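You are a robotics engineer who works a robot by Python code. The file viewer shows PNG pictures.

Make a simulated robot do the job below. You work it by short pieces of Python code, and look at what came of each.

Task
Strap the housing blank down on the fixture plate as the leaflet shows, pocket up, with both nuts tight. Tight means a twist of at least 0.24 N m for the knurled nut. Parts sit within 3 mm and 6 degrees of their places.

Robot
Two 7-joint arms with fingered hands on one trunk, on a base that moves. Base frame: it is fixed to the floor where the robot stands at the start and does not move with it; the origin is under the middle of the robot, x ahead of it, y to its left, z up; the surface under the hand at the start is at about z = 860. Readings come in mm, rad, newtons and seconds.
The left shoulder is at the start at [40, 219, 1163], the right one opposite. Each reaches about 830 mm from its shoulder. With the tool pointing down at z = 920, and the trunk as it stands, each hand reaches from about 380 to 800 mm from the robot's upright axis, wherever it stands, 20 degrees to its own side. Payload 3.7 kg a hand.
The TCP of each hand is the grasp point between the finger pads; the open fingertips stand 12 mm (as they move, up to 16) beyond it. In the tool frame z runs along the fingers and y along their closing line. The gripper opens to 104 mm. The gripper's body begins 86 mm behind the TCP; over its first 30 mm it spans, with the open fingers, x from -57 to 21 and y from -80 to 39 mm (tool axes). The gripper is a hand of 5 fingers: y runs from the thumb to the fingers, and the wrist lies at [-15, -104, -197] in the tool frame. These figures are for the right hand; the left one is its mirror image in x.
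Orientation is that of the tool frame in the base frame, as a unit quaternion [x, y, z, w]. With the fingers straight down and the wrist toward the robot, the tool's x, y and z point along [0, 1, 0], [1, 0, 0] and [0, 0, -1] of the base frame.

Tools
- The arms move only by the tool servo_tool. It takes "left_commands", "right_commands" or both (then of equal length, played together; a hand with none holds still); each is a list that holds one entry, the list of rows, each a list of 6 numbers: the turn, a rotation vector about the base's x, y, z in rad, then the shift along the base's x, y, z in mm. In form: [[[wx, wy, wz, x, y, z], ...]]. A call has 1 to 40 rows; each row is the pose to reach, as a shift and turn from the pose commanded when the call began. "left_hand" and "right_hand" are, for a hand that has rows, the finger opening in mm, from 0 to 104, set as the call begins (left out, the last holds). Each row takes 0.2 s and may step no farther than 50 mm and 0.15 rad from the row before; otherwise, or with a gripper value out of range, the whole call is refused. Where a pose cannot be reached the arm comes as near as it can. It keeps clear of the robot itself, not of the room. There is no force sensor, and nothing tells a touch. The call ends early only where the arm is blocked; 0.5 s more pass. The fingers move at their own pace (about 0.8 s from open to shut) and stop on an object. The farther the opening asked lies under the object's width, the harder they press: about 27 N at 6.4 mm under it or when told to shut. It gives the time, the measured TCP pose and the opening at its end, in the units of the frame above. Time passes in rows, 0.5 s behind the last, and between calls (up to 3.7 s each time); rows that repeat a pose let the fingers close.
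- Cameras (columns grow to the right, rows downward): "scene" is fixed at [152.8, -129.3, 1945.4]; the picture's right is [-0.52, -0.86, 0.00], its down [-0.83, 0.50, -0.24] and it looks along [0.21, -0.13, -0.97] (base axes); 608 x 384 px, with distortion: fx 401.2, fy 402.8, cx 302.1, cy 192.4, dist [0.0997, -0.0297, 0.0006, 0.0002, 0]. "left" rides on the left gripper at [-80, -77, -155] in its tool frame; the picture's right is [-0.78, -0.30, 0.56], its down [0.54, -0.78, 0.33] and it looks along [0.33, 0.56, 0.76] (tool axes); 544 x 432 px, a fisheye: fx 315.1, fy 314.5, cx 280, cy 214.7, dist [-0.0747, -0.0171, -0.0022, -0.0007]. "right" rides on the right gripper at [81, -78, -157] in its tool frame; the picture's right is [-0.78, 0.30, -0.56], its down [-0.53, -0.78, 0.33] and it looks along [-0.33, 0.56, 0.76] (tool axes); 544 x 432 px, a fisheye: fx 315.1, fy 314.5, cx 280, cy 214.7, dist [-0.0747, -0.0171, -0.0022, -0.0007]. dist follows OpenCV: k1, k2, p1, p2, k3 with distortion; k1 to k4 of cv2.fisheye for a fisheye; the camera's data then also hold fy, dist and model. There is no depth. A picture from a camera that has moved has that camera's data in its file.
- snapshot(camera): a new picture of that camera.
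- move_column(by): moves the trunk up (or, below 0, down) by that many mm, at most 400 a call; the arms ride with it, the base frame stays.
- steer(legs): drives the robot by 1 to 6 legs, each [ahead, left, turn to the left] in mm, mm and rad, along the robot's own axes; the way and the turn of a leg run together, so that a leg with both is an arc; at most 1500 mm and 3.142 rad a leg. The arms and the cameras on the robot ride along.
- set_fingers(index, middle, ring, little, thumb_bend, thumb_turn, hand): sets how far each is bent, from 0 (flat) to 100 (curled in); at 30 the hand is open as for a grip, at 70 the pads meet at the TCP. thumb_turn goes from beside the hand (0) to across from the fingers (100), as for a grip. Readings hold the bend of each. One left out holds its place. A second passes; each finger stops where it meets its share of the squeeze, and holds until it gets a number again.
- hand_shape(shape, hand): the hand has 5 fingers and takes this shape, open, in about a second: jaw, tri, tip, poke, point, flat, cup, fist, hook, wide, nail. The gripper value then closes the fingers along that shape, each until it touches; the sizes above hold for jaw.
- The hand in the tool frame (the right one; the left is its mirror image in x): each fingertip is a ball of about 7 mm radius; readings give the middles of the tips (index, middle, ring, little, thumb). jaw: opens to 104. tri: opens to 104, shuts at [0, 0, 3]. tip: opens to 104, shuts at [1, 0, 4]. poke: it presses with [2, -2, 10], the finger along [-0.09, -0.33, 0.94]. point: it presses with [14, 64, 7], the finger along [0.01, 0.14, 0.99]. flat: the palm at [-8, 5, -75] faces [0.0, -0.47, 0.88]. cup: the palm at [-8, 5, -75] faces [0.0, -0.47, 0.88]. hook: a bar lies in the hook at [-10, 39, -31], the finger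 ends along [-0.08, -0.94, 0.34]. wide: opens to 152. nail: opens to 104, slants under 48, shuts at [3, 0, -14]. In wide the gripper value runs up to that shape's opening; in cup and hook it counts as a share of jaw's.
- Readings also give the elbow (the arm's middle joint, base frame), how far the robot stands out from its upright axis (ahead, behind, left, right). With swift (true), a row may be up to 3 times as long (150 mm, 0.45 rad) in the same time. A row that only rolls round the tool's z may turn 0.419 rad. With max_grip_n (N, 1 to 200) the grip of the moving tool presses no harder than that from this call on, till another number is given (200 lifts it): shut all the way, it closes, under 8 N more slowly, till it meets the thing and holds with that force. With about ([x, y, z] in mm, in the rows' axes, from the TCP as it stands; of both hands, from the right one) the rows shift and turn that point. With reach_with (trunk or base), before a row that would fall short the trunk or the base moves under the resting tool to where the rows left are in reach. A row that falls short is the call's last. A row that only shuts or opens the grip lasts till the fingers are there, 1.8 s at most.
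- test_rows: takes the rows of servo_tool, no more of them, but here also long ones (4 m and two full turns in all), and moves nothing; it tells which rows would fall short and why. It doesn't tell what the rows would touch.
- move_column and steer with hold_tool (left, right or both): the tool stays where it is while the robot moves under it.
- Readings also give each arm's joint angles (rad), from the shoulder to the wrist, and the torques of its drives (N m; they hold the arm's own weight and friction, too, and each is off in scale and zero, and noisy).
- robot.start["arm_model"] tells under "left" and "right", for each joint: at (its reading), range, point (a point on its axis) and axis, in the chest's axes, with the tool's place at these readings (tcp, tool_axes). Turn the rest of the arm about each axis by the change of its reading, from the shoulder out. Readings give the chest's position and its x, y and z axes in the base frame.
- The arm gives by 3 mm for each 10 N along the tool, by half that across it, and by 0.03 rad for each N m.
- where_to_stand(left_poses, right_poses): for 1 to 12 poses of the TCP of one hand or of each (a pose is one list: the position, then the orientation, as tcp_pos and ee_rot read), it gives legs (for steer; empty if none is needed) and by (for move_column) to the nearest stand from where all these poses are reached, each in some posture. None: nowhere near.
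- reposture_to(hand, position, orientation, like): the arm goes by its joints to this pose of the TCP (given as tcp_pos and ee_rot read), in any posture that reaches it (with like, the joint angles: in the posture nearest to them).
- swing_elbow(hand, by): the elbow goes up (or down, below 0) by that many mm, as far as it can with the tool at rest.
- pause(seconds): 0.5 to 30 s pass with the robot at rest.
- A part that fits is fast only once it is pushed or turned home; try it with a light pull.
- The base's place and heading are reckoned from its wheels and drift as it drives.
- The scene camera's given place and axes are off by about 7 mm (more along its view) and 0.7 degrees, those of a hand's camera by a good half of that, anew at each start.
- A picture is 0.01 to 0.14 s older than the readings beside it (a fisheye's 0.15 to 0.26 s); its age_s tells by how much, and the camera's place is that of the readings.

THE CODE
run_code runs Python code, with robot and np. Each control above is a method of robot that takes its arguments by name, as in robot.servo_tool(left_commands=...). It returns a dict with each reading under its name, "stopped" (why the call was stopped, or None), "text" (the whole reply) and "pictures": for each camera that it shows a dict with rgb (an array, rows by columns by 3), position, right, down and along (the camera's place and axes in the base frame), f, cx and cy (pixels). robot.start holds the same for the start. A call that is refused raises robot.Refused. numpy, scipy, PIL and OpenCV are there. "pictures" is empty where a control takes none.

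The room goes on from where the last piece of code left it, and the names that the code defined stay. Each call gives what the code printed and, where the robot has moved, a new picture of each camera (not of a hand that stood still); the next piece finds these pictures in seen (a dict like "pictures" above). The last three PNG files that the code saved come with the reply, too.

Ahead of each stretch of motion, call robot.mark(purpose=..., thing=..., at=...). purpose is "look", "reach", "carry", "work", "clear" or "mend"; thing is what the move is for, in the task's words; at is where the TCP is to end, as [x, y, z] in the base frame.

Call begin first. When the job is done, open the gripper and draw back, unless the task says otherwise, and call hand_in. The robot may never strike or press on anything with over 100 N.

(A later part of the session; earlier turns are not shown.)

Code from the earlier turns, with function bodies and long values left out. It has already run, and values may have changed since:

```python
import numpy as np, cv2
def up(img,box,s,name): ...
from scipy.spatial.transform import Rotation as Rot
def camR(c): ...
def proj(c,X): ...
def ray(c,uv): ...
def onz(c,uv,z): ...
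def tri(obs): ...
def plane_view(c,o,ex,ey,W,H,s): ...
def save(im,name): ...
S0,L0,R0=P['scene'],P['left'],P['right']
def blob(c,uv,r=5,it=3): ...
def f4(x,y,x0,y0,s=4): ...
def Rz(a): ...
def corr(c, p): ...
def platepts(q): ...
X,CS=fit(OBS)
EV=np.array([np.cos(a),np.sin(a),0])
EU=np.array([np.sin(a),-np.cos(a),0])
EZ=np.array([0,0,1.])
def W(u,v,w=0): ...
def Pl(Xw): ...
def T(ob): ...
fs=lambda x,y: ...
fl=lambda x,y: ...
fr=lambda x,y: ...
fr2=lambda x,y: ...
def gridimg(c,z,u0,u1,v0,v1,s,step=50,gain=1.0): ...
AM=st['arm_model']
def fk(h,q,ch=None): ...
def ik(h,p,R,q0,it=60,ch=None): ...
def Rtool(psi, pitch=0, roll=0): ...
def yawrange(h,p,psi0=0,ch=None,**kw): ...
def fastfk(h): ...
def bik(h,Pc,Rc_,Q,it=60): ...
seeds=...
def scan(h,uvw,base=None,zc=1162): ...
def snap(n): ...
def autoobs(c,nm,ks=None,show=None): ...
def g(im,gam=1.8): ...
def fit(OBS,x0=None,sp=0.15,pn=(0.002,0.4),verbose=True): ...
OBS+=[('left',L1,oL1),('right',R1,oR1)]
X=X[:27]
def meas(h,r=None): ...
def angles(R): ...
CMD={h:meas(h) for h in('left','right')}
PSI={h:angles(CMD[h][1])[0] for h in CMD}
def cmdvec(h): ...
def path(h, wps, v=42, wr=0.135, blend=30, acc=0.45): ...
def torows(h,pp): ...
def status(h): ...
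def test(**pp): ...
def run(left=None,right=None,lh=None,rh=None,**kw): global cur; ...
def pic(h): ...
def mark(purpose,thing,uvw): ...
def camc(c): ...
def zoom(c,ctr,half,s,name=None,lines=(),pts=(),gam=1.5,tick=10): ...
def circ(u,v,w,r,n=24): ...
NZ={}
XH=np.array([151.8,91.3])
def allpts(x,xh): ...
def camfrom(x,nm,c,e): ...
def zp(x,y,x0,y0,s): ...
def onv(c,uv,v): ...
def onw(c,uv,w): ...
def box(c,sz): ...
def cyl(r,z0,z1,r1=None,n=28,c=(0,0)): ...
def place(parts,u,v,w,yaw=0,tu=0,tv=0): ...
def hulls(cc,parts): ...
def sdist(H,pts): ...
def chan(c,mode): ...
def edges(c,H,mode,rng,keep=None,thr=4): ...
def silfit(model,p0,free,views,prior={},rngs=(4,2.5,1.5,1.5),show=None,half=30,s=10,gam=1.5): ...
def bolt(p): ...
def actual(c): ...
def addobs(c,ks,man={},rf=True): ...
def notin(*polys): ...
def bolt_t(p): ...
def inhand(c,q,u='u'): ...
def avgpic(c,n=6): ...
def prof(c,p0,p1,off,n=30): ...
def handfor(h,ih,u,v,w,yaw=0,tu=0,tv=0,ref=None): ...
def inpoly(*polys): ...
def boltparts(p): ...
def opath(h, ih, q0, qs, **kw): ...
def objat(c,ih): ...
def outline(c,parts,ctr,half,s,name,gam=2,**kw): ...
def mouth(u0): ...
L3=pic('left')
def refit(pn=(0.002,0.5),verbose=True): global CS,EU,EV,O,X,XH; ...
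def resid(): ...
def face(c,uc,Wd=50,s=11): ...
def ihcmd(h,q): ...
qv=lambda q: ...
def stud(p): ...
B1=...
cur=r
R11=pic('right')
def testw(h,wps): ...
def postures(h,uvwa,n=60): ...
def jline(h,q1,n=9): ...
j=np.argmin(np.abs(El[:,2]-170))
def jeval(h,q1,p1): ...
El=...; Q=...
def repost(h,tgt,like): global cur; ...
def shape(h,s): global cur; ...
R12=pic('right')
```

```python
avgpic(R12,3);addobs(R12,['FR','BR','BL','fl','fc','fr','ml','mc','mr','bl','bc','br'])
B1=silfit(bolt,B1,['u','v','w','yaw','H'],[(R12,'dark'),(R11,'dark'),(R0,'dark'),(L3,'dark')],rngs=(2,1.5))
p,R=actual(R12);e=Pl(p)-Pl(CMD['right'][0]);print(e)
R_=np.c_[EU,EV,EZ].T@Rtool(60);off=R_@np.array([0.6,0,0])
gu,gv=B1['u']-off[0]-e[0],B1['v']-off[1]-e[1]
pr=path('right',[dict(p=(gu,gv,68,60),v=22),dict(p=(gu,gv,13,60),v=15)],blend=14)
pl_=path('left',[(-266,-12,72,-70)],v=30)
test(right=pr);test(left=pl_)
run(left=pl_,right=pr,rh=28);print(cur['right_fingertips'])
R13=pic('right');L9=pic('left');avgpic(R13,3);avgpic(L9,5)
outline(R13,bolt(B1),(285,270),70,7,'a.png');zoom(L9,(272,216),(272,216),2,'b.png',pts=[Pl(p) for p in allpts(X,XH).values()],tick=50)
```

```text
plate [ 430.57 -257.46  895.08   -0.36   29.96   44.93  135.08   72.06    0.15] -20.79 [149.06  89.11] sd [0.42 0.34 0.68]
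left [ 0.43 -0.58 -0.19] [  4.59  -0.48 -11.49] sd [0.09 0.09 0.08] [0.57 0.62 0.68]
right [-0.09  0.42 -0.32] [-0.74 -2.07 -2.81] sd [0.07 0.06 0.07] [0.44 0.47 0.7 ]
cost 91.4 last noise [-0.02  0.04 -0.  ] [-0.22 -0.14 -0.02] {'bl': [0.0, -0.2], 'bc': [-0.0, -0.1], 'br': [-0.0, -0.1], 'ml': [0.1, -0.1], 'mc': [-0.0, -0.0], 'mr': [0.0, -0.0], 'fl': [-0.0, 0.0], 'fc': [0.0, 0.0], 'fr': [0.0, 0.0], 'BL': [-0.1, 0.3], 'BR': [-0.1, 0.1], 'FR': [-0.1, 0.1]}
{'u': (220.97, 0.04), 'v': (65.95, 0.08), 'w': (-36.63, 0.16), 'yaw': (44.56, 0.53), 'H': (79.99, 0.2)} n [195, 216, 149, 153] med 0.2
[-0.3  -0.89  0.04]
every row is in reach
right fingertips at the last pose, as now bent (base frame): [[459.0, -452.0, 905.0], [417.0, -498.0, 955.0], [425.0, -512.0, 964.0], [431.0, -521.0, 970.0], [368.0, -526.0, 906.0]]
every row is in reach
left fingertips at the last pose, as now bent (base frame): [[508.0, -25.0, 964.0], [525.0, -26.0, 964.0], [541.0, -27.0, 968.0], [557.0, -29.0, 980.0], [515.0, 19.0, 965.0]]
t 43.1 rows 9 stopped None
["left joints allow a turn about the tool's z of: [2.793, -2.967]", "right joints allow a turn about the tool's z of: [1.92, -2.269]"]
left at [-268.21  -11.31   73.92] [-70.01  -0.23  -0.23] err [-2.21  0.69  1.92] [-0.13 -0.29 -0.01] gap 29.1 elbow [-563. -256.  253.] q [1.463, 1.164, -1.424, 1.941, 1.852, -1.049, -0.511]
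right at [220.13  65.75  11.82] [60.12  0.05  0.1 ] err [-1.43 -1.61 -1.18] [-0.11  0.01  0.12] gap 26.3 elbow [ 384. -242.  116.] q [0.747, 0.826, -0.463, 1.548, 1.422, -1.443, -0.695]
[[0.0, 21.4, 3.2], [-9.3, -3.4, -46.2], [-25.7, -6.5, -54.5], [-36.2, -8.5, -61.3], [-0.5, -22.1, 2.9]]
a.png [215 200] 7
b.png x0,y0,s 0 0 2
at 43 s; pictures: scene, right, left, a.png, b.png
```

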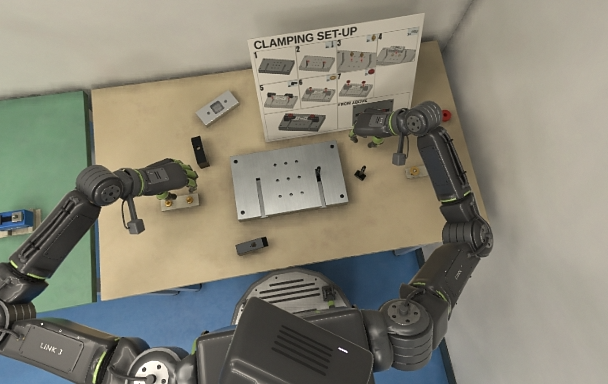

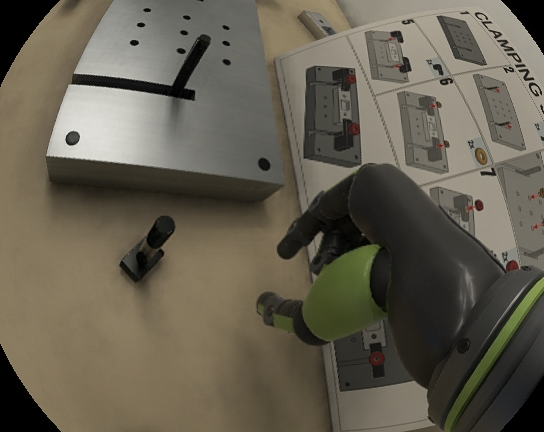

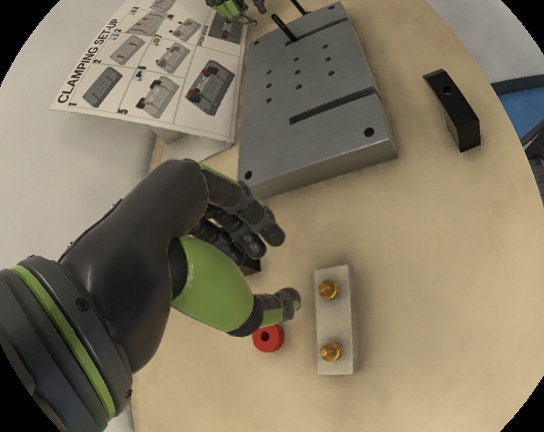

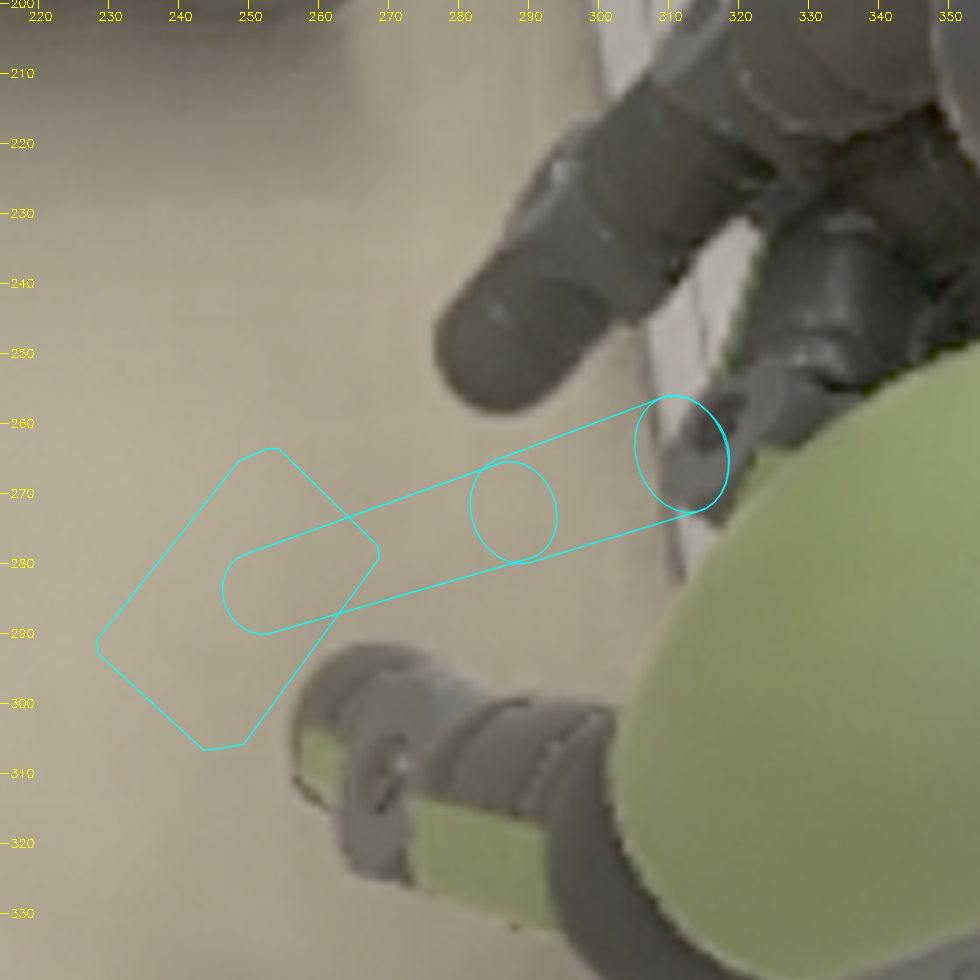

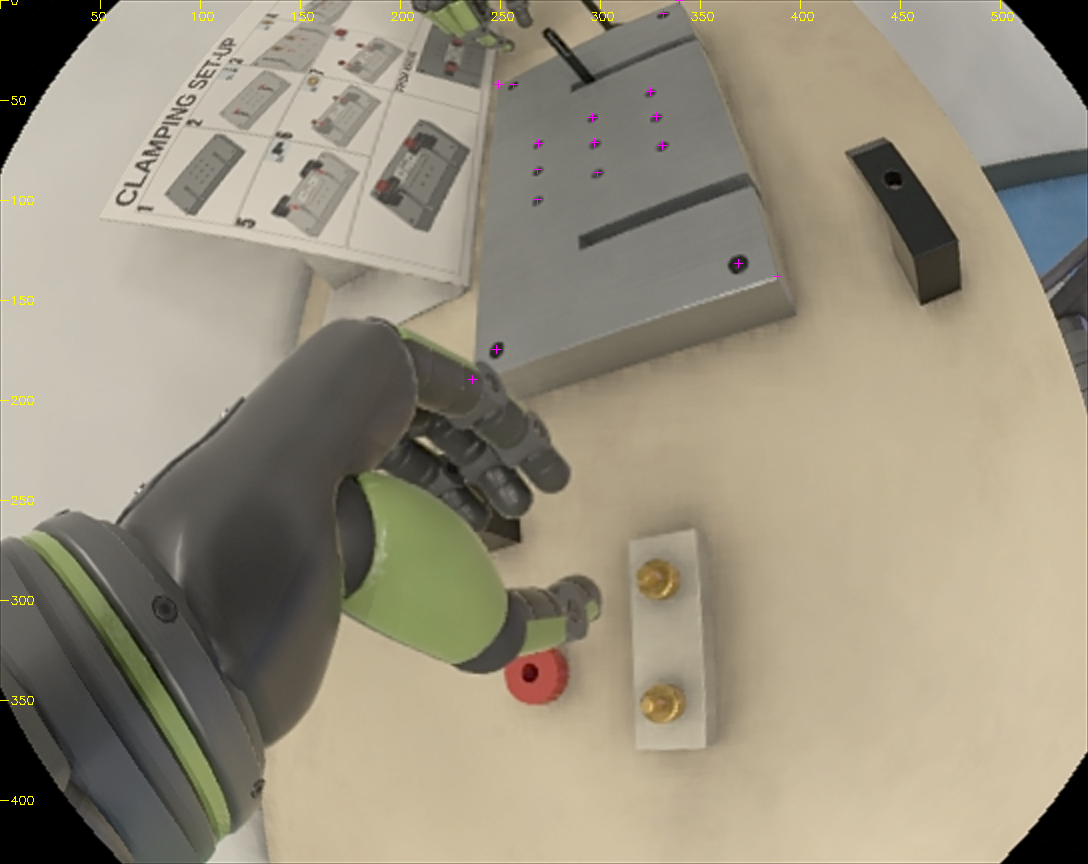

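```python
addobs(L9,['FL','BL','fl','fc','fr','ml','mc','mr','bl','bc','br'],dict(sBh=blob(L9,(446,89.5),5),nL=(264.8,336.3)),rf=False)
addobs(R13,['FR','BR','fr','fc','mc','br','bc'])
S4=pic('scene');avgpic(S4,4)
h_=onw(R13,(141,261),-32);print(h_,onw(R13,(164,226),43))
B1.update(u=h_[0],v=h_[1])
B1=silfit(bolt,B1,['u','v','yaw'],[(R13,'dark'),(S4,'dark')],rngs=(6,5,4,3,2,1.5))
B1=silfit(bolt,B1,['u','v','w','yaw'],[(R13,'dark'),(S4,'dark')],rngs=(2,1.5),show='a.png',half=45,s=8)
```

```text
plate [ 430.64 -257.45  894.94   -0.36   29.98   44.95  135.1    72.06    0.11] -20.8 [149.1   89.14] sd [0.39 0.32 0.67]
left [ 0.37 -0.58 -0.18] [  4.6   -0.1  -11.46] sd [0.08 0.08 0.07] [0.54 0.59 0.67]
right [-0.09  0.43 -0.33] [-0.64 -2.1  -2.86] sd [0.06 0.05 0.07] [0.42 0.44 0.69]
cost 97.1 last noise [ 0.05 -0.01  0.06] [0.06 0.02 0.87] {'bc': [-0.0, -0.0], 'br': [-0.0, -0.1], 'mc': [0.0, 0.1], 'fc': [-0.0, 0.0], 'fr': [0.0, -0.1], 'BR': [0.1, 0.1], 'FR': [-0.0, -0.0]}
[203.7  -14.14 -32.  ] [203.3  -14.67  43.  ]
{'u': (202.33, 0.04), 'v': (-13.96, 0.04), 'yaw': (44.26, 0.41)} n [273, 61] med 0.21
{'u': (202.08, 0.11), 'v': (-13.77, 0.08), 'w': (-37.46, 0.32), 'yaw': (44.23, 0.4)} n [271, 60] med 0.2
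at 43 s; pictures: a.png
```

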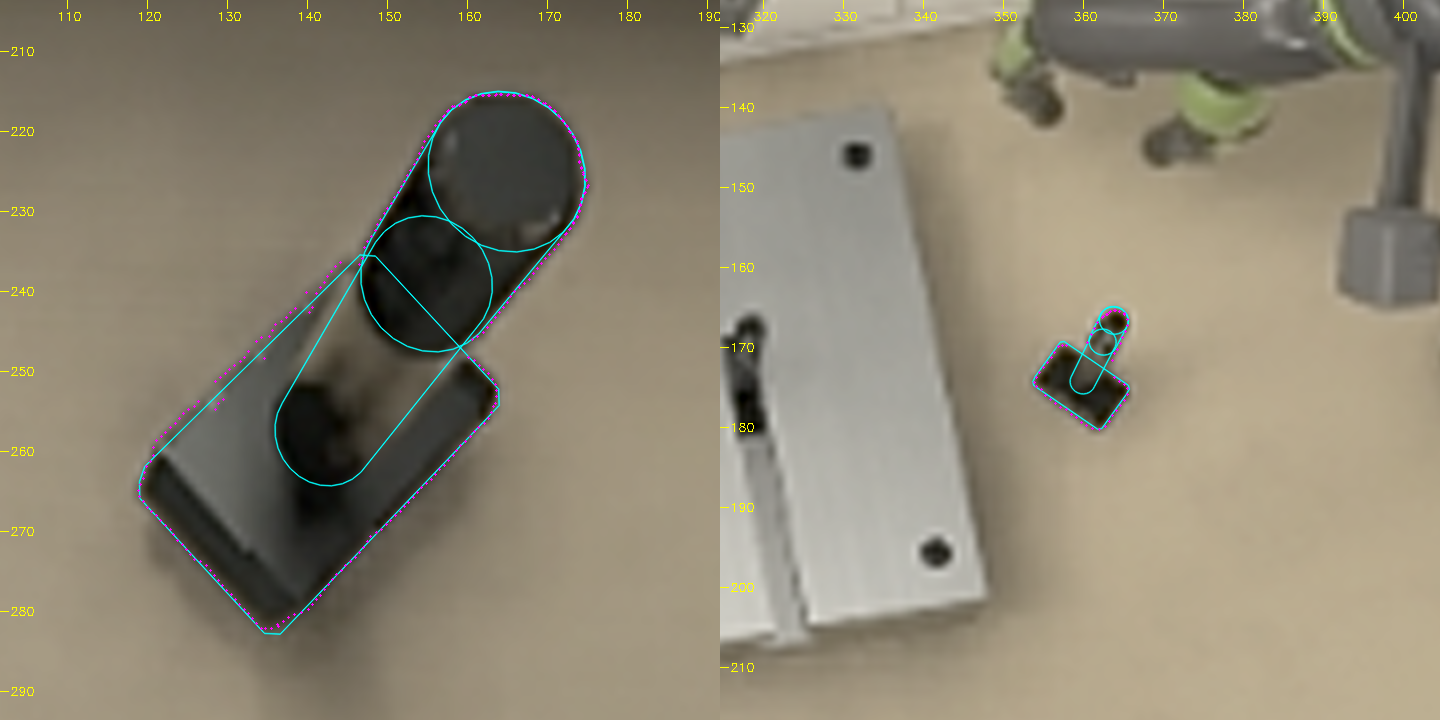

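```python
def tcpfor(pt,tool,ang):
    R=np.c_[EU,EV,EZ].T@Rtool(*ang);return np.r_[np.array(pt)-R@np.array(tool),ang,np.zeros(3-len(ang))]
ang=(75,0,20);tg=tcpfor((202.2,-13.9,-36.6+47),(0.3,-0.3,3.5),ang);print(tg)
tg[:2]+=[0.6,0.9]
pre=tg.copy();pre[:2]+=np.array([0.26,0.966])*38
pp=path('right',[dict(p=pre,v=14),dict(p=tg,v=9)],wr=0.1,blend=10);test(right=pp)
testw('right',[pre,tg,tg+[0,0,55,0,0,0],(140,-45,68,70,0,20),(60,-55,68,60,0,20),(-30,-60,68,40,0,20),(-82,-112,60,31,0,20),(-82,-112,27,31,0,20),(-82,0,27,31,0,20),(-82,0,90,31,0,20)])
mark('mend','second T-bolt',tg)
run(right=pp,rh=32);print(cur['right_fingertips'])
R14=pic('right');avgpic(R14,3)
outline(R14,bolt(B1),(285,270),70,7,'a.png')
```

```text
[202.29 -12.39  13.59  75.     0.    20.  ]
every row is in reach
right fingertips at the last pose, as now bent (base frame): [[359.0, -425.0, 905.0], [365.0, -461.0, 950.0], [378.0, -473.0, 952.0], [387.0, -482.0, 954.0], [334.0, -460.0, 906.0]]
['every row is in reach']
t 45.8 rows 11 stopped None
["right joints allow a turn about the tool's z of: [4.014, -1.92]"]
right at [200.89 -11.65  14.76] [74.82  0.17 19.92] err [-2.01 -0.16  1.17] [ 0.03 -0.18 -0.12] gap 30.2 elbow [ 381. -237.  115.] q [0.756, 0.801, -0.478, 1.471, 1.693, -1.749, -0.745]
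[[0.5, 22.9, 3.9], [-9.3, -3.4, -46.2], [-25.7, -6.5, -54.5], [-36.2, -8.5, -61.3], [-0.5, -24.4, 3.9]]
a.png [215 200] 7
at 46 s; pictures: scene, right, a.png
```

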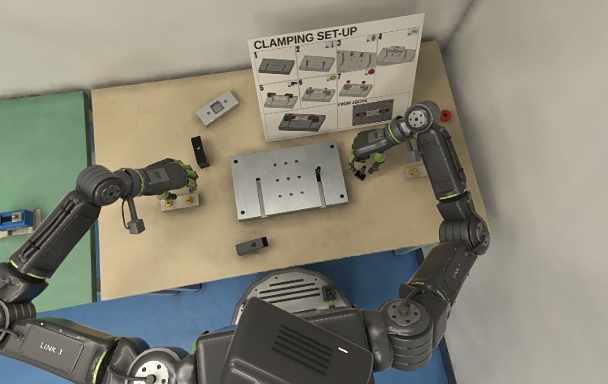

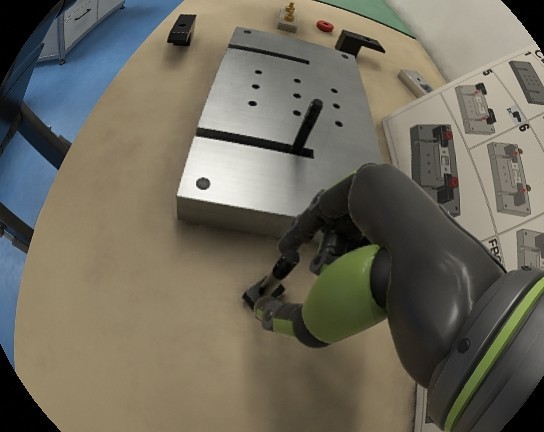

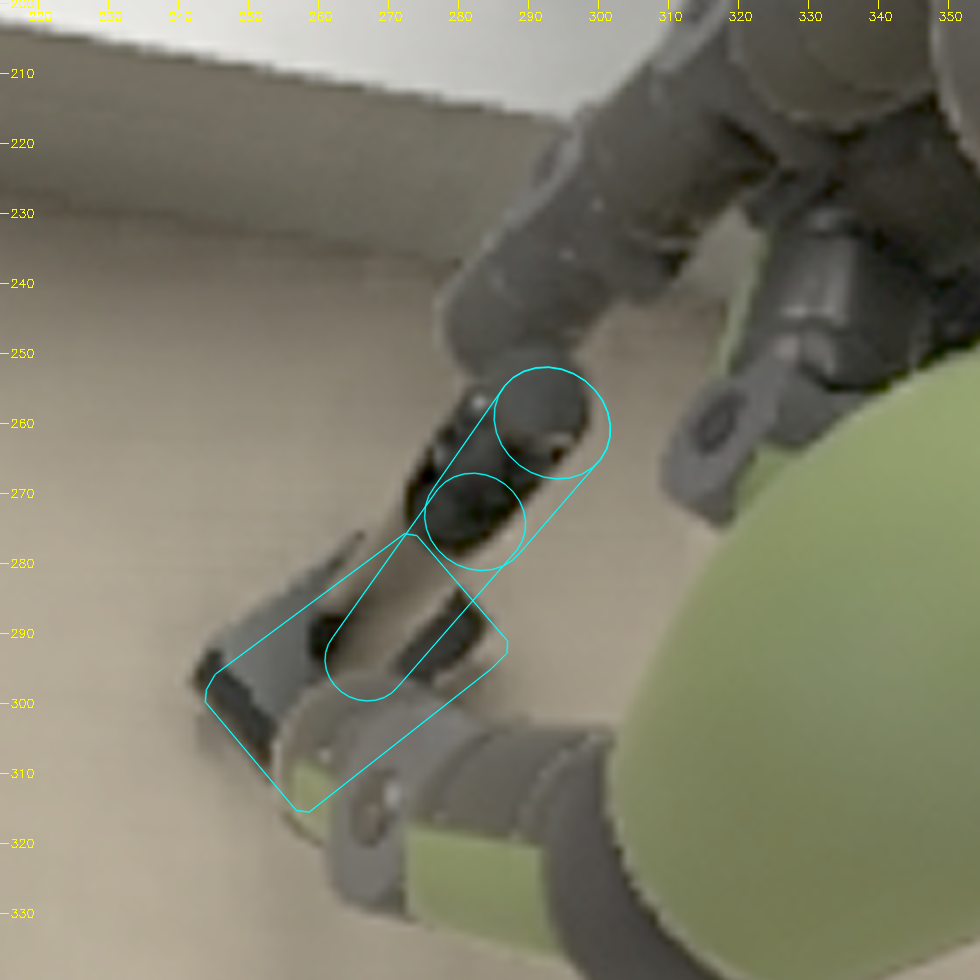

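```python
addobs(R14,['FR','FL','fr','fc','fl','ml','bl','br','bc','BL'])
k14=notin([(252,296),(300,296),(300,330),(252,330)],[(275,235),(305,235),(302,255),(283,255),(279,258)])
B1b=silfit(bolt,B1,['u','v','yaw'],[(R14,'dark',k14)],rngs=(4,3,2,1.5),show='a.png',half=45,s=10)
t_,R_=inhand(R14,B1b);s=(3.5-t_[2])/R_[2,2];print('axis at tips',t_+R_[:,2]*s,s)
p,R=actual(R14);print(Pl(p)-Pl(CMD['right'][0]))
```

```text
plate [ 430.21 -257.37  895.9    -0.36   29.95   44.92  135.01   72.05    0.13] -20.84 [149.02  89.09] sd [0.39 0.32 0.66]
left [ 0.36 -0.57 -0.23] [  4.42  -0.54 -12.16] sd [0.08 0.08 0.07] [0.54 0.57 0.67]
right [-0.03  0.42 -0.34] [-0.4  -2.58 -3.75] sd [0.06 0.05 0.06] [0.42 0.44 0.7 ]
cost 185.2 last noise [-0.25 -0.05 -0.01] [ 0.99 -1.49 -0.05] {'bl': [0.1, -0.1], 'bc': [0.1, -0.1], 'br': [0.2, -0.2], 'ml': [-0.1, -0.3], 'fl': [0.1, -0.0], 'fc': [-0.0, -0.1], 'fr': [0.0, 0.0], 'BL': [-2.1, 6.0], 'FL': [0.2, 0.3], 'FR': [-0.1, 0.4]}
{'u': (201.58, 0.08), 'v': (-13.45, 0.06), 'yaw': (44.9, 0.55)} n [165] med 0.2
axis at tips [ 2.74 -0.71  3.5 ] 48.841920744429146
[-0.97  1.3   1.12]
at 46 s; pictures: a.png
```

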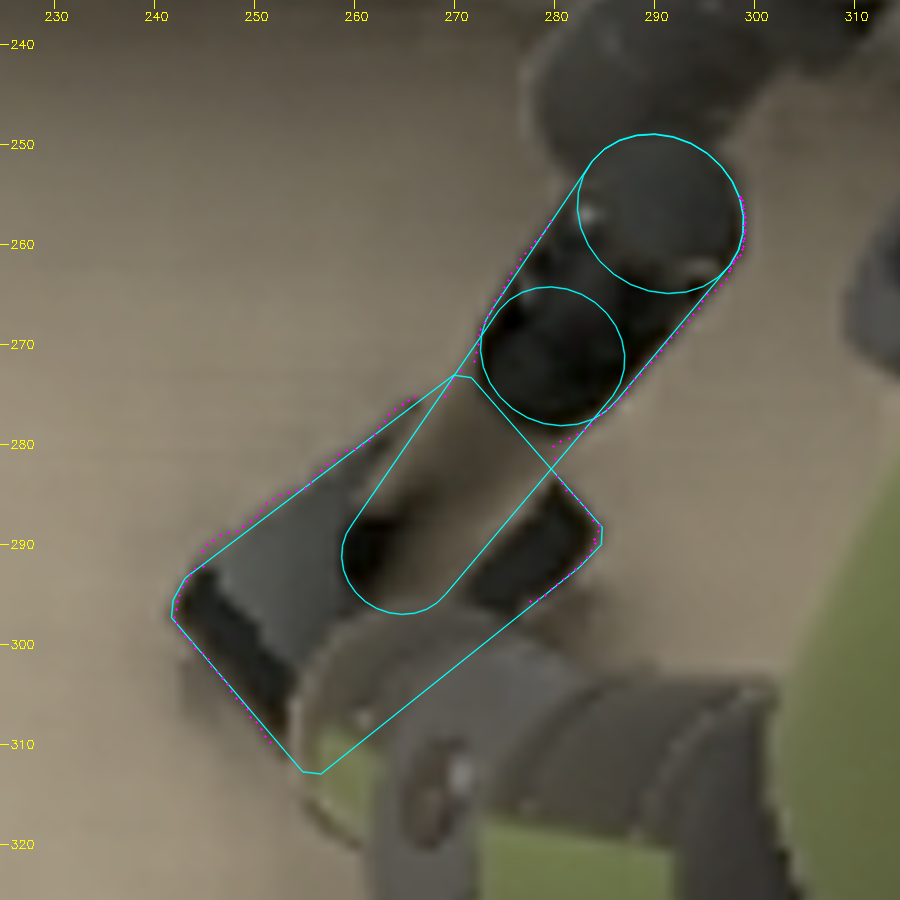

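```python
OBS[-1][2].pop('BL')
c2,r_=snap('right');print(c2['position'],R14['position'],blob(c2,(203,183.5),9),blob(R14,(203,183.5),9),c2['age_s'])
refit()
B1b=silfit(bolt,B1,['u','v','yaw'],[(R14,'dark',k14)],rngs=(4,3,2,1.5))
t_,R_=inhand(R14,B1b);s=(3.5-t_[2])/R_[2,2];print('axis at tips',t_+R_[:,2]*s,s)
r_=robot.test_rows(right_commands=[[[0,0,0,0,0,0]]]);print(r_['text'],r_.keys())
```

```text
[ 282.2 -490.7 1085.7] [ 282.2 -490.7 1085.7] [202.67 183.21] [202.67 183.22] 0.175
plate [ 430.28 -257.37  895.9    -0.36   29.96   44.93  135.03   72.04    0.11] -20.83 [149.03  89.11] sd [0.39 0.32 0.66]
left [ 0.37 -0.57 -0.21] [  4.39  -0.52 -12.16] sd [0.08 0.08 0.07] [0.54 0.58 0.67]
right [-0.06  0.4  -0.33] [-0.43 -2.41 -3.65] sd [0.06 0.05 0.06] [0.42 0.43 0.7 ]
cost 109.6 last noise [-0.18 -0.15 -0.03] [ 0.92 -1.53 -0.27] {'bl': [-0.0, -0.0], 'bc': [0.1, -0.0], 'br': [0.1, -0.1], 'ml': [-0.1, -0.2], 'fl': [0.1, 0.1], 'fc': [-0.0, -0.0], 'fr': [0.0, -0.0], 'FL': [0.0, 0.5], 'FR': [0.0, 0.2]}
{'u': (201.69, 0.08), 'v': (-13.62, 0.06), 'yaw': (44.94, 0.55)} n [163] med 0.21
axis at tips [ 2.73 -0.74  3.5 ] 48.62564420220137
every row is in reach
right fingertips at the last pose, as now bent (base frame): [[360.0, -424.0, 905.0], [365.0, -461.0, 950.0], [378.0, -473.0, 952.0], [387.0, -482.0, 954.0], [333.0, -462.0, 906.0]] dict_keys(['stopped', 'text', 'every row is in reach', 'right fingertips at the last pose, as now bent (base frame)', 'pictures'])
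at 46 s; pictures: scene
```

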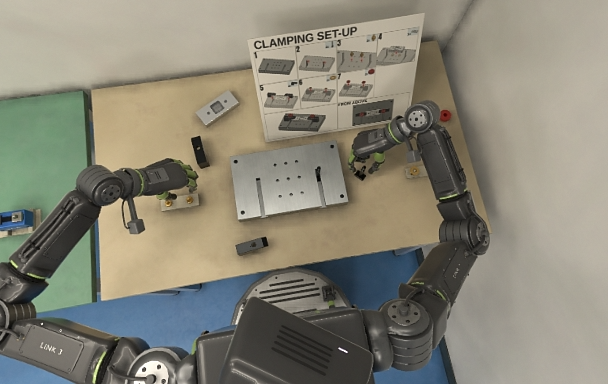

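```python
OBS.pop();CS.pop();NZ.pop(len(OBS));refit(verbose=False)
v=cmdvec('right');v[:3]+=[0.2,-1.0,0]
run(right=[v,v],rh=17);print(cur['right_fingertips'])
R15=pic('right');avgpic(R15,3);addobs(R15,['FR','FL','fr','fc','fl','ml','bl','br','bc'])
k15=notin([(254,286),(300,286),(300,330),(252,330)],[(270,235),(305,235),(302,255),(285,257),(276,267),(270,262)])
B1b=silfit(bolt,B1,['u','v','yaw'],[(R15,'dark',k15)],rngs=(4,3,2,1.5),show='a.png',half=45,s=10)
t_,R_=inhand(R15,B1b);s=(3.5-t_[2])/R_[2,2];print('axis at tips',t_+R_[:,2]*s,s)
```

```text
t 46.6 rows 2 stopped None
["right joints allow a turn about the tool's z of: [4.014, -1.92]"]
right at [202.79 -13.28  14.26] [74.82  0.17 19.92] err [-0.3  -0.79  0.67] [ 0.03 -0.18 -0.12] gap 17.4 elbow [ 380. -241.  115.] q [0.752, 0.805, -0.476, 1.475, 1.695, -1.749, -0.745]
[[1.5, 12.9, 2.2], [-9.0, -2.5, -48.6], [-24.5, -7.6, -56.3], [-35.9, -9.7, -61.6], [0.9, -15.0, 2.7]]
plate [ 430.48 -257.39  895.24   -0.36   29.98   44.94  135.07   72.05    0.12] -20.8 [149.07  89.13] sd [0.37 0.32 0.6 ]
left [ 0.37 -0.58 -0.19] [  4.58  -0.27 -11.7 ] sd [0.08 0.08 0.07] [0.54 0.57 0.63]
right [-0.08  0.42 -0.32] [-0.62 -2.23 -3.18] sd [0.06 0.05 0.06] [0.41 0.43 0.65]
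cost 100.8 last noise [-0.04 -0.12 -0.01] [ 0.18 -0.4   0.24] {'bl': [-0.1, 0.0], 'bc': [0.1, -0.0], 'br': [0.0, -0.1], 'ml': [0.1, -0.1], 'fl': [0.1, -0.0], 'fc': [0.0, -0.0], 'fr': [0.0, -0.1], 'FL': [-0.1, 0.3], 'FR': [-0.1, 0.2]}
{'u': (201.63, 0.09), 'v': (-13.73, 0.07), 'yaw': (44.85, 0.71)} n [129] med 0.27
axis at tips [0.1  1.18 3.5 ] 48.393269277228285
at 47 s; pictures: scene, right, a.png
```

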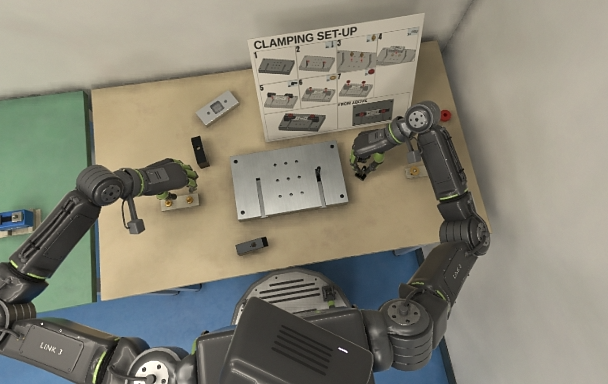

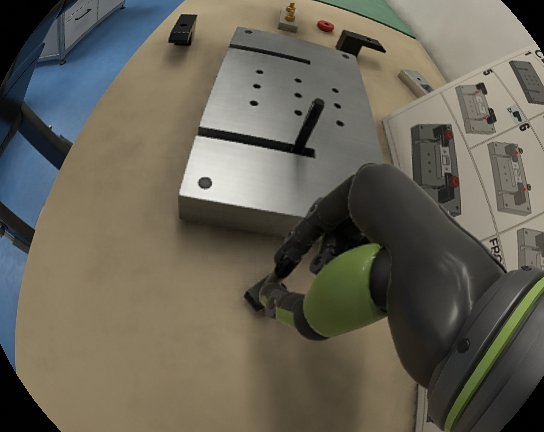

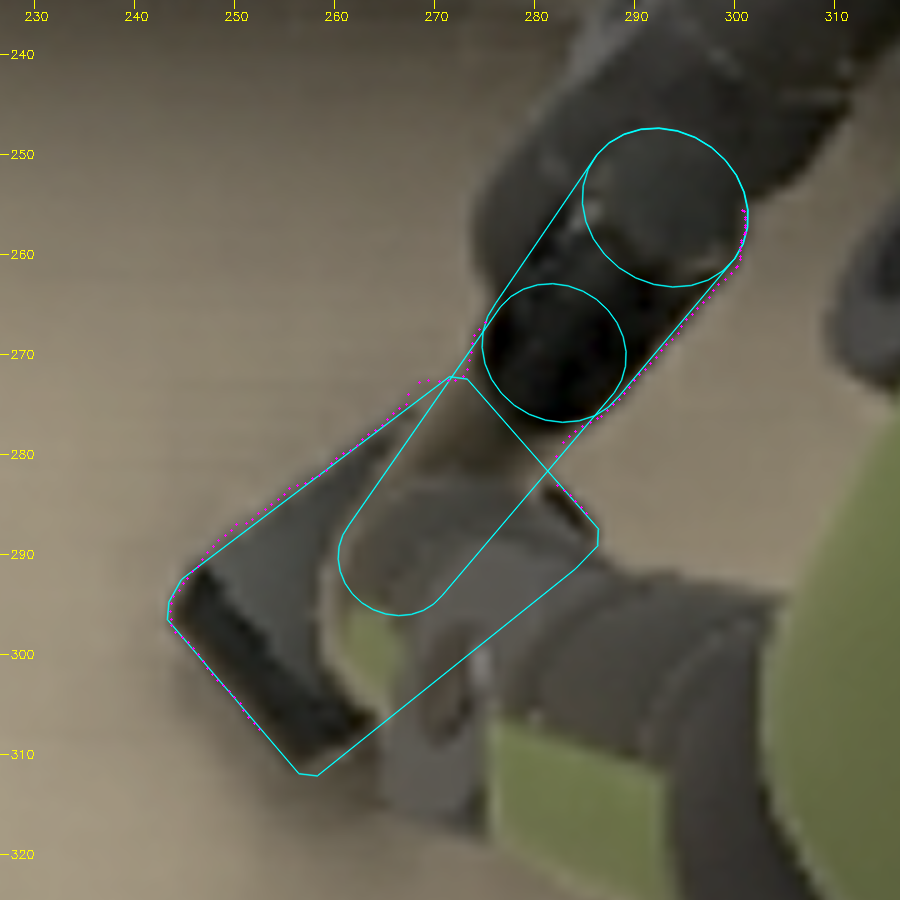

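```python
v=cmdvec('right');v[:3]+=[-1.2,0.8,0]
run(right=[v,v,v],rh=0,max_grip_n=7);print(cur['right_fingertips'],cur['right_bend'])
R16=pic('right');avgpic(R16,3);addobs(R16,['FR','FL','fr','fc','fl','ml','bl','br','bc'])
k16=notin([(256,281),(300,281),(300,330),(252,330)],[(270,235),(305,235),(302,255),(285,257),(276,270),(268,268)])
B1b=silfit(bolt,B1b,['u','v','yaw','tu','tv'],[(R16,'dark',k16)],rngs=(4,3,2,1.5),show='a.png',half=45,s=10)
t_,R_=inhand(R16,B1b);s=(3.5-t_[2])/R_[2,2];print('axis at tips',t_+R_[:,2]*s,s)
```

```text
t 47.8 rows 3 stopped None
["right joints allow a turn about the tool's z of: [4.014, -1.92]"]
right at [201.36 -10.76  12.86] [74.82  0.17 19.92] err [-0.53  0.76 -0.43] [ 0.03 -0.18 -0.12] gap 3.1 elbow [ 377. -240.  116.] q [0.756, 0.799, -0.48, 1.471, 1.691, -1.749, -0.745]
[[0.4, 7.8, 4.4], [-8.5, -3.2, -53.6], [-24.7, -7.1, -59.1], [-36.1, -6.9, -67.4], [0.7, -10.9, 3.4]] [68.0, 97.0, 98.0, 100.0, 68.0, 100.0]
plate [ 430.49 -257.38  895.12   -0.36   29.98   44.94  135.06   72.06    0.12] -20.8 [149.07  89.13] sd [0.36 0.32 0.55]
left [ 0.38 -0.57 -0.19] [  4.67  -0.26 -11.61] sd [0.08 0.08 0.07] [0.53 0.56 0.6 ]
right [-0.06  0.4  -0.31] [-0.73 -2.31 -3.15] sd [0.06 0.05 0.06] [0.4  0.42 0.62]
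cost 104.9 last noise [-0.07 -0.06 -0.03] [-0.18  0.08  0.32] {'bl': [0.0, 0.0], 'bc': [0.0, -0.0], 'br': [0.1, -0.0], 'ml': [-0.1, -0.1], 'fl': [0.0, 0.0], 'fc': [0.0, -0.2], 'fr': [0.0, -0.0], 'FL': [0.0, 0.4], 'FR': [-0.1, 0.1]}
{'u': (202.0, 0.13), 'v': (-13.09, 0.12), 'yaw': (48.03, 0.62), 'tu': (-2.79, 0.26), 'tv': (-3.12, 0.38)} n [121] med 0.21
axis at tips [-0.93  1.92  3.5 ] 47.27459390538658
at 48 s; pictures: scene, right, a.png
```

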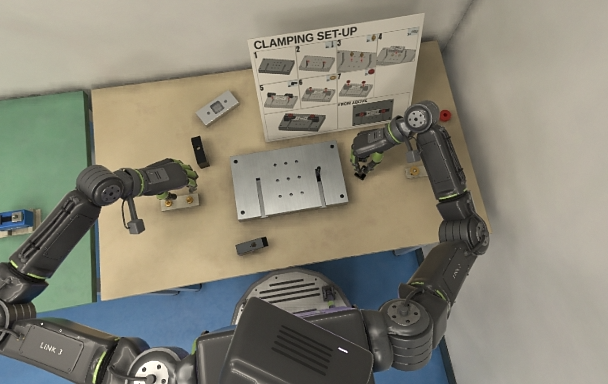

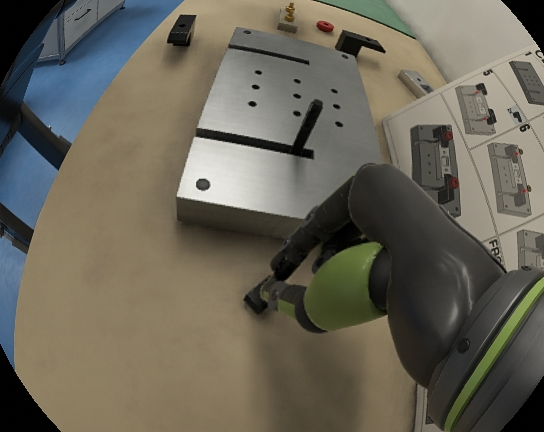

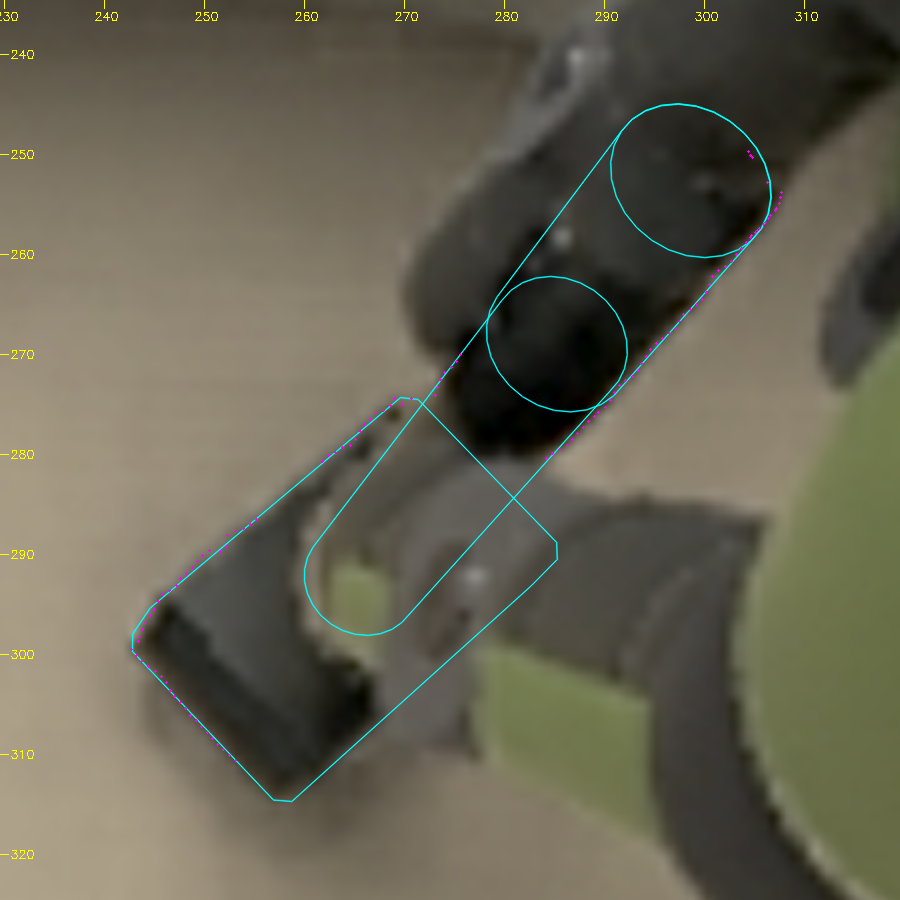

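```python
S5=pic('scene');avgpic(S5,5);c2=pic('right')
print(np.abs(g(c2['rgb']).astype(float)/g(c2['rgb']).mean()-g(R16['rgb'])/g(R16['rgb']).mean())[240:320,240:320].mean())
def tipsP(c): p,R=actual(c);return [Pl(p+R@t) for t in c['tips']]
save(np.hstack([zoom(R15,(282,277),42,11,gam=2.3,pts=tipsP(R15)),zoom(R16,(282,277),42,11,gam=2.3,pts=tipsP(R16))]),'a.png')
outline(S5,bolt(B1b),(202,-13,0),22,20,'b.png',pts=tipsP(R16))
```

```text
0.010039459243515205
b.png [339. 149.] 20
at 48 s; pictures: a.png, b.png
```

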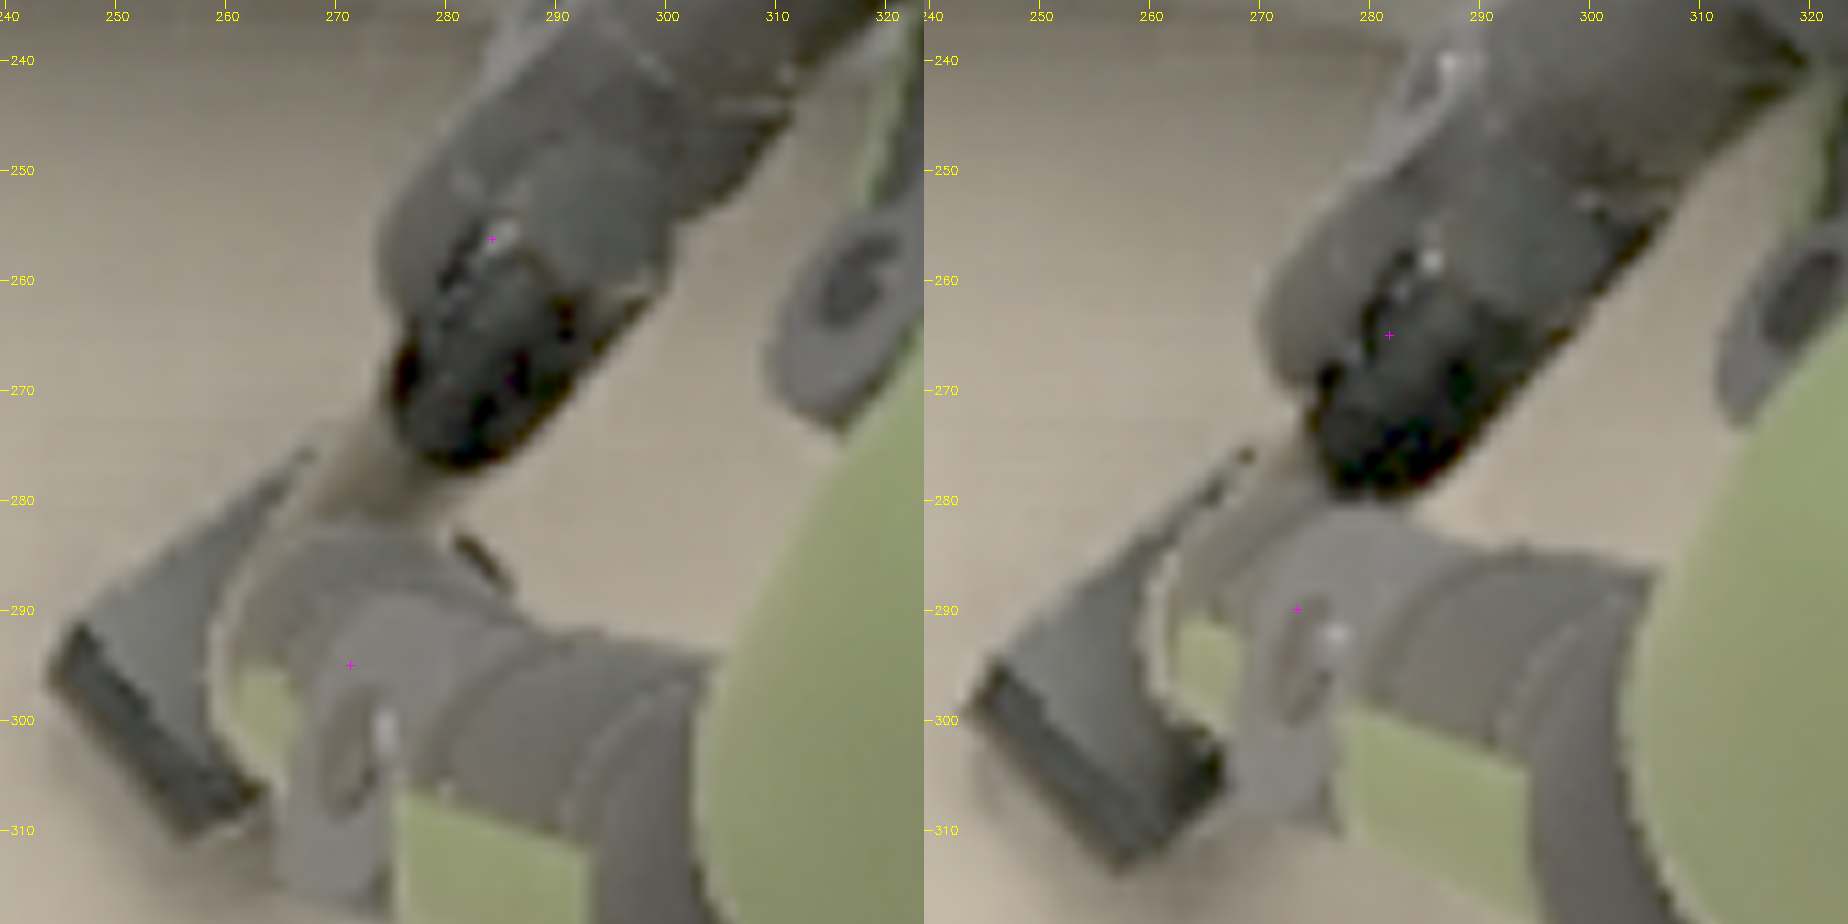

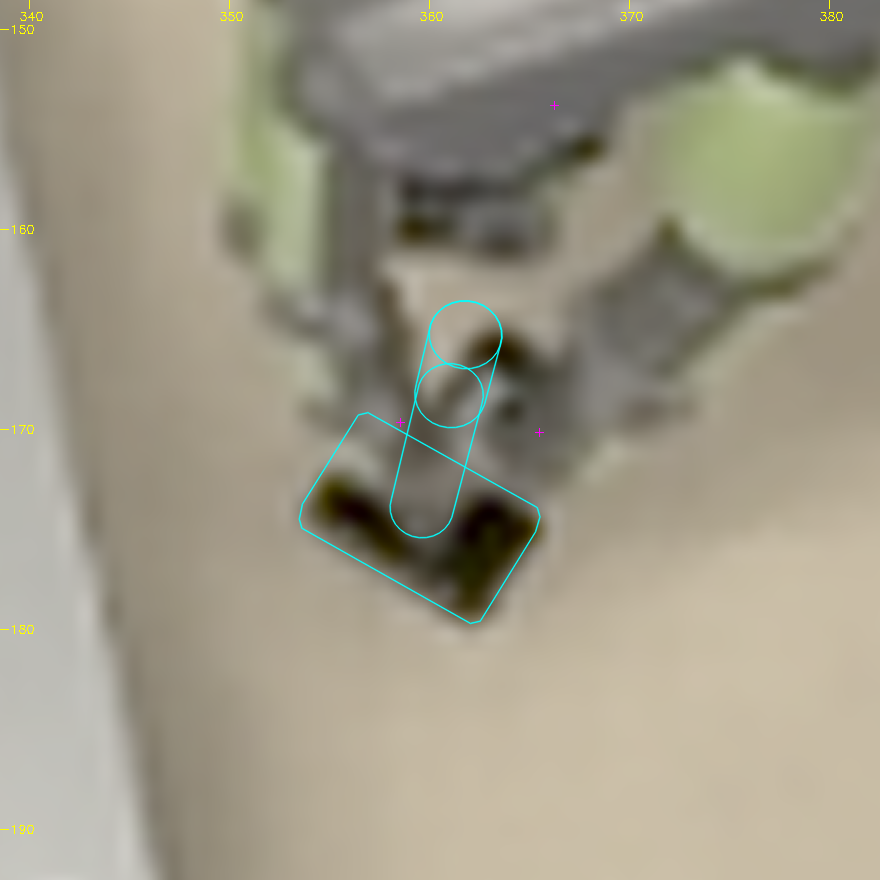

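```python
v=cmdvec('right')
mark('carry','second T-bolt',(-82,0,27))
run(right=[v+[0,0,d,0,0,0] for d in(1,4,8,10,10.3)],rh=0,max_grip_n=12);print(cur['right_fingertips'],cur['right_bend'])
R17=pic('right');avgpic(R17,3);S6=pic('scene');avgpic(S6,4);addobs(R17,['FR','FL','fr','fc','fl','ml','bl','br','bc'])
q=dict(B1,u=201.7,v=-13.6,w=-26.6,yaw=45,tu=0,tv=0)
save(np.hstack([outline(R17,bolt(q),(278,280),42,11,None,gam=2.3),outline(S6,bolt(q),(202,-13,0),21,22,None)]),'a.png')
```

```text
t 49.3 rows 5 stopped None
["right joints allow a turn about the tool's z of: [4.014, -1.92]"]
right at [200.97 -12.55  23.68] [74.81  0.21 20.03] err [-0.93 -1.   -0.03] [-0.08 -0.19 -0.11] gap 2.0 elbow [ 377. -238.  114.] q [0.77, 0.806, -0.473, 1.485, 1.703, -1.763, -0.724]
[[2.5, 8.4, 3.8], [-7.8, -2.7, -58.9], [-25.0, -3.8, -66.2], [-37.2, -4.7, -69.6], [2.6, -11.4, 3.1]] [68.0, 100.0, 100.0, 100.0, 68.0, 100.0]
plate [ 430.32 -257.3   895.46   -0.36   29.97   44.94  135.03   72.05    0.12] -20.79 [149.04  89.12] sd [0.35 0.31 0.53]
left [ 0.39 -0.56 -0.19] [  4.68  -0.44 -11.89] sd [0.08 0.08 0.07] [0.53 0.56 0.6 ]
right [-0.06  0.38 -0.31] [-0.68 -2.42 -3.5 ] sd [0.06 0.05 0.06] [0.39 0.41 0.61]
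cost 110.7 last noise [ 0.06 -0.13 -0.13] [ 0.59 -0.82  0.34] {'bl': [0.0, -0.0], 'bc': [0.1, -0.0], 'br': [0.0, 0.0], 'ml': [-0.0, -0.1], 'fl': [0.0, -0.1], 'fc': [-0.0, -0.1], 'fr': [0.1, -0.0], 'FL': [0.1, 0.2], 'FR': [-0.0, 0.2]}
at 49 s; pictures: scene, right, a.png
```

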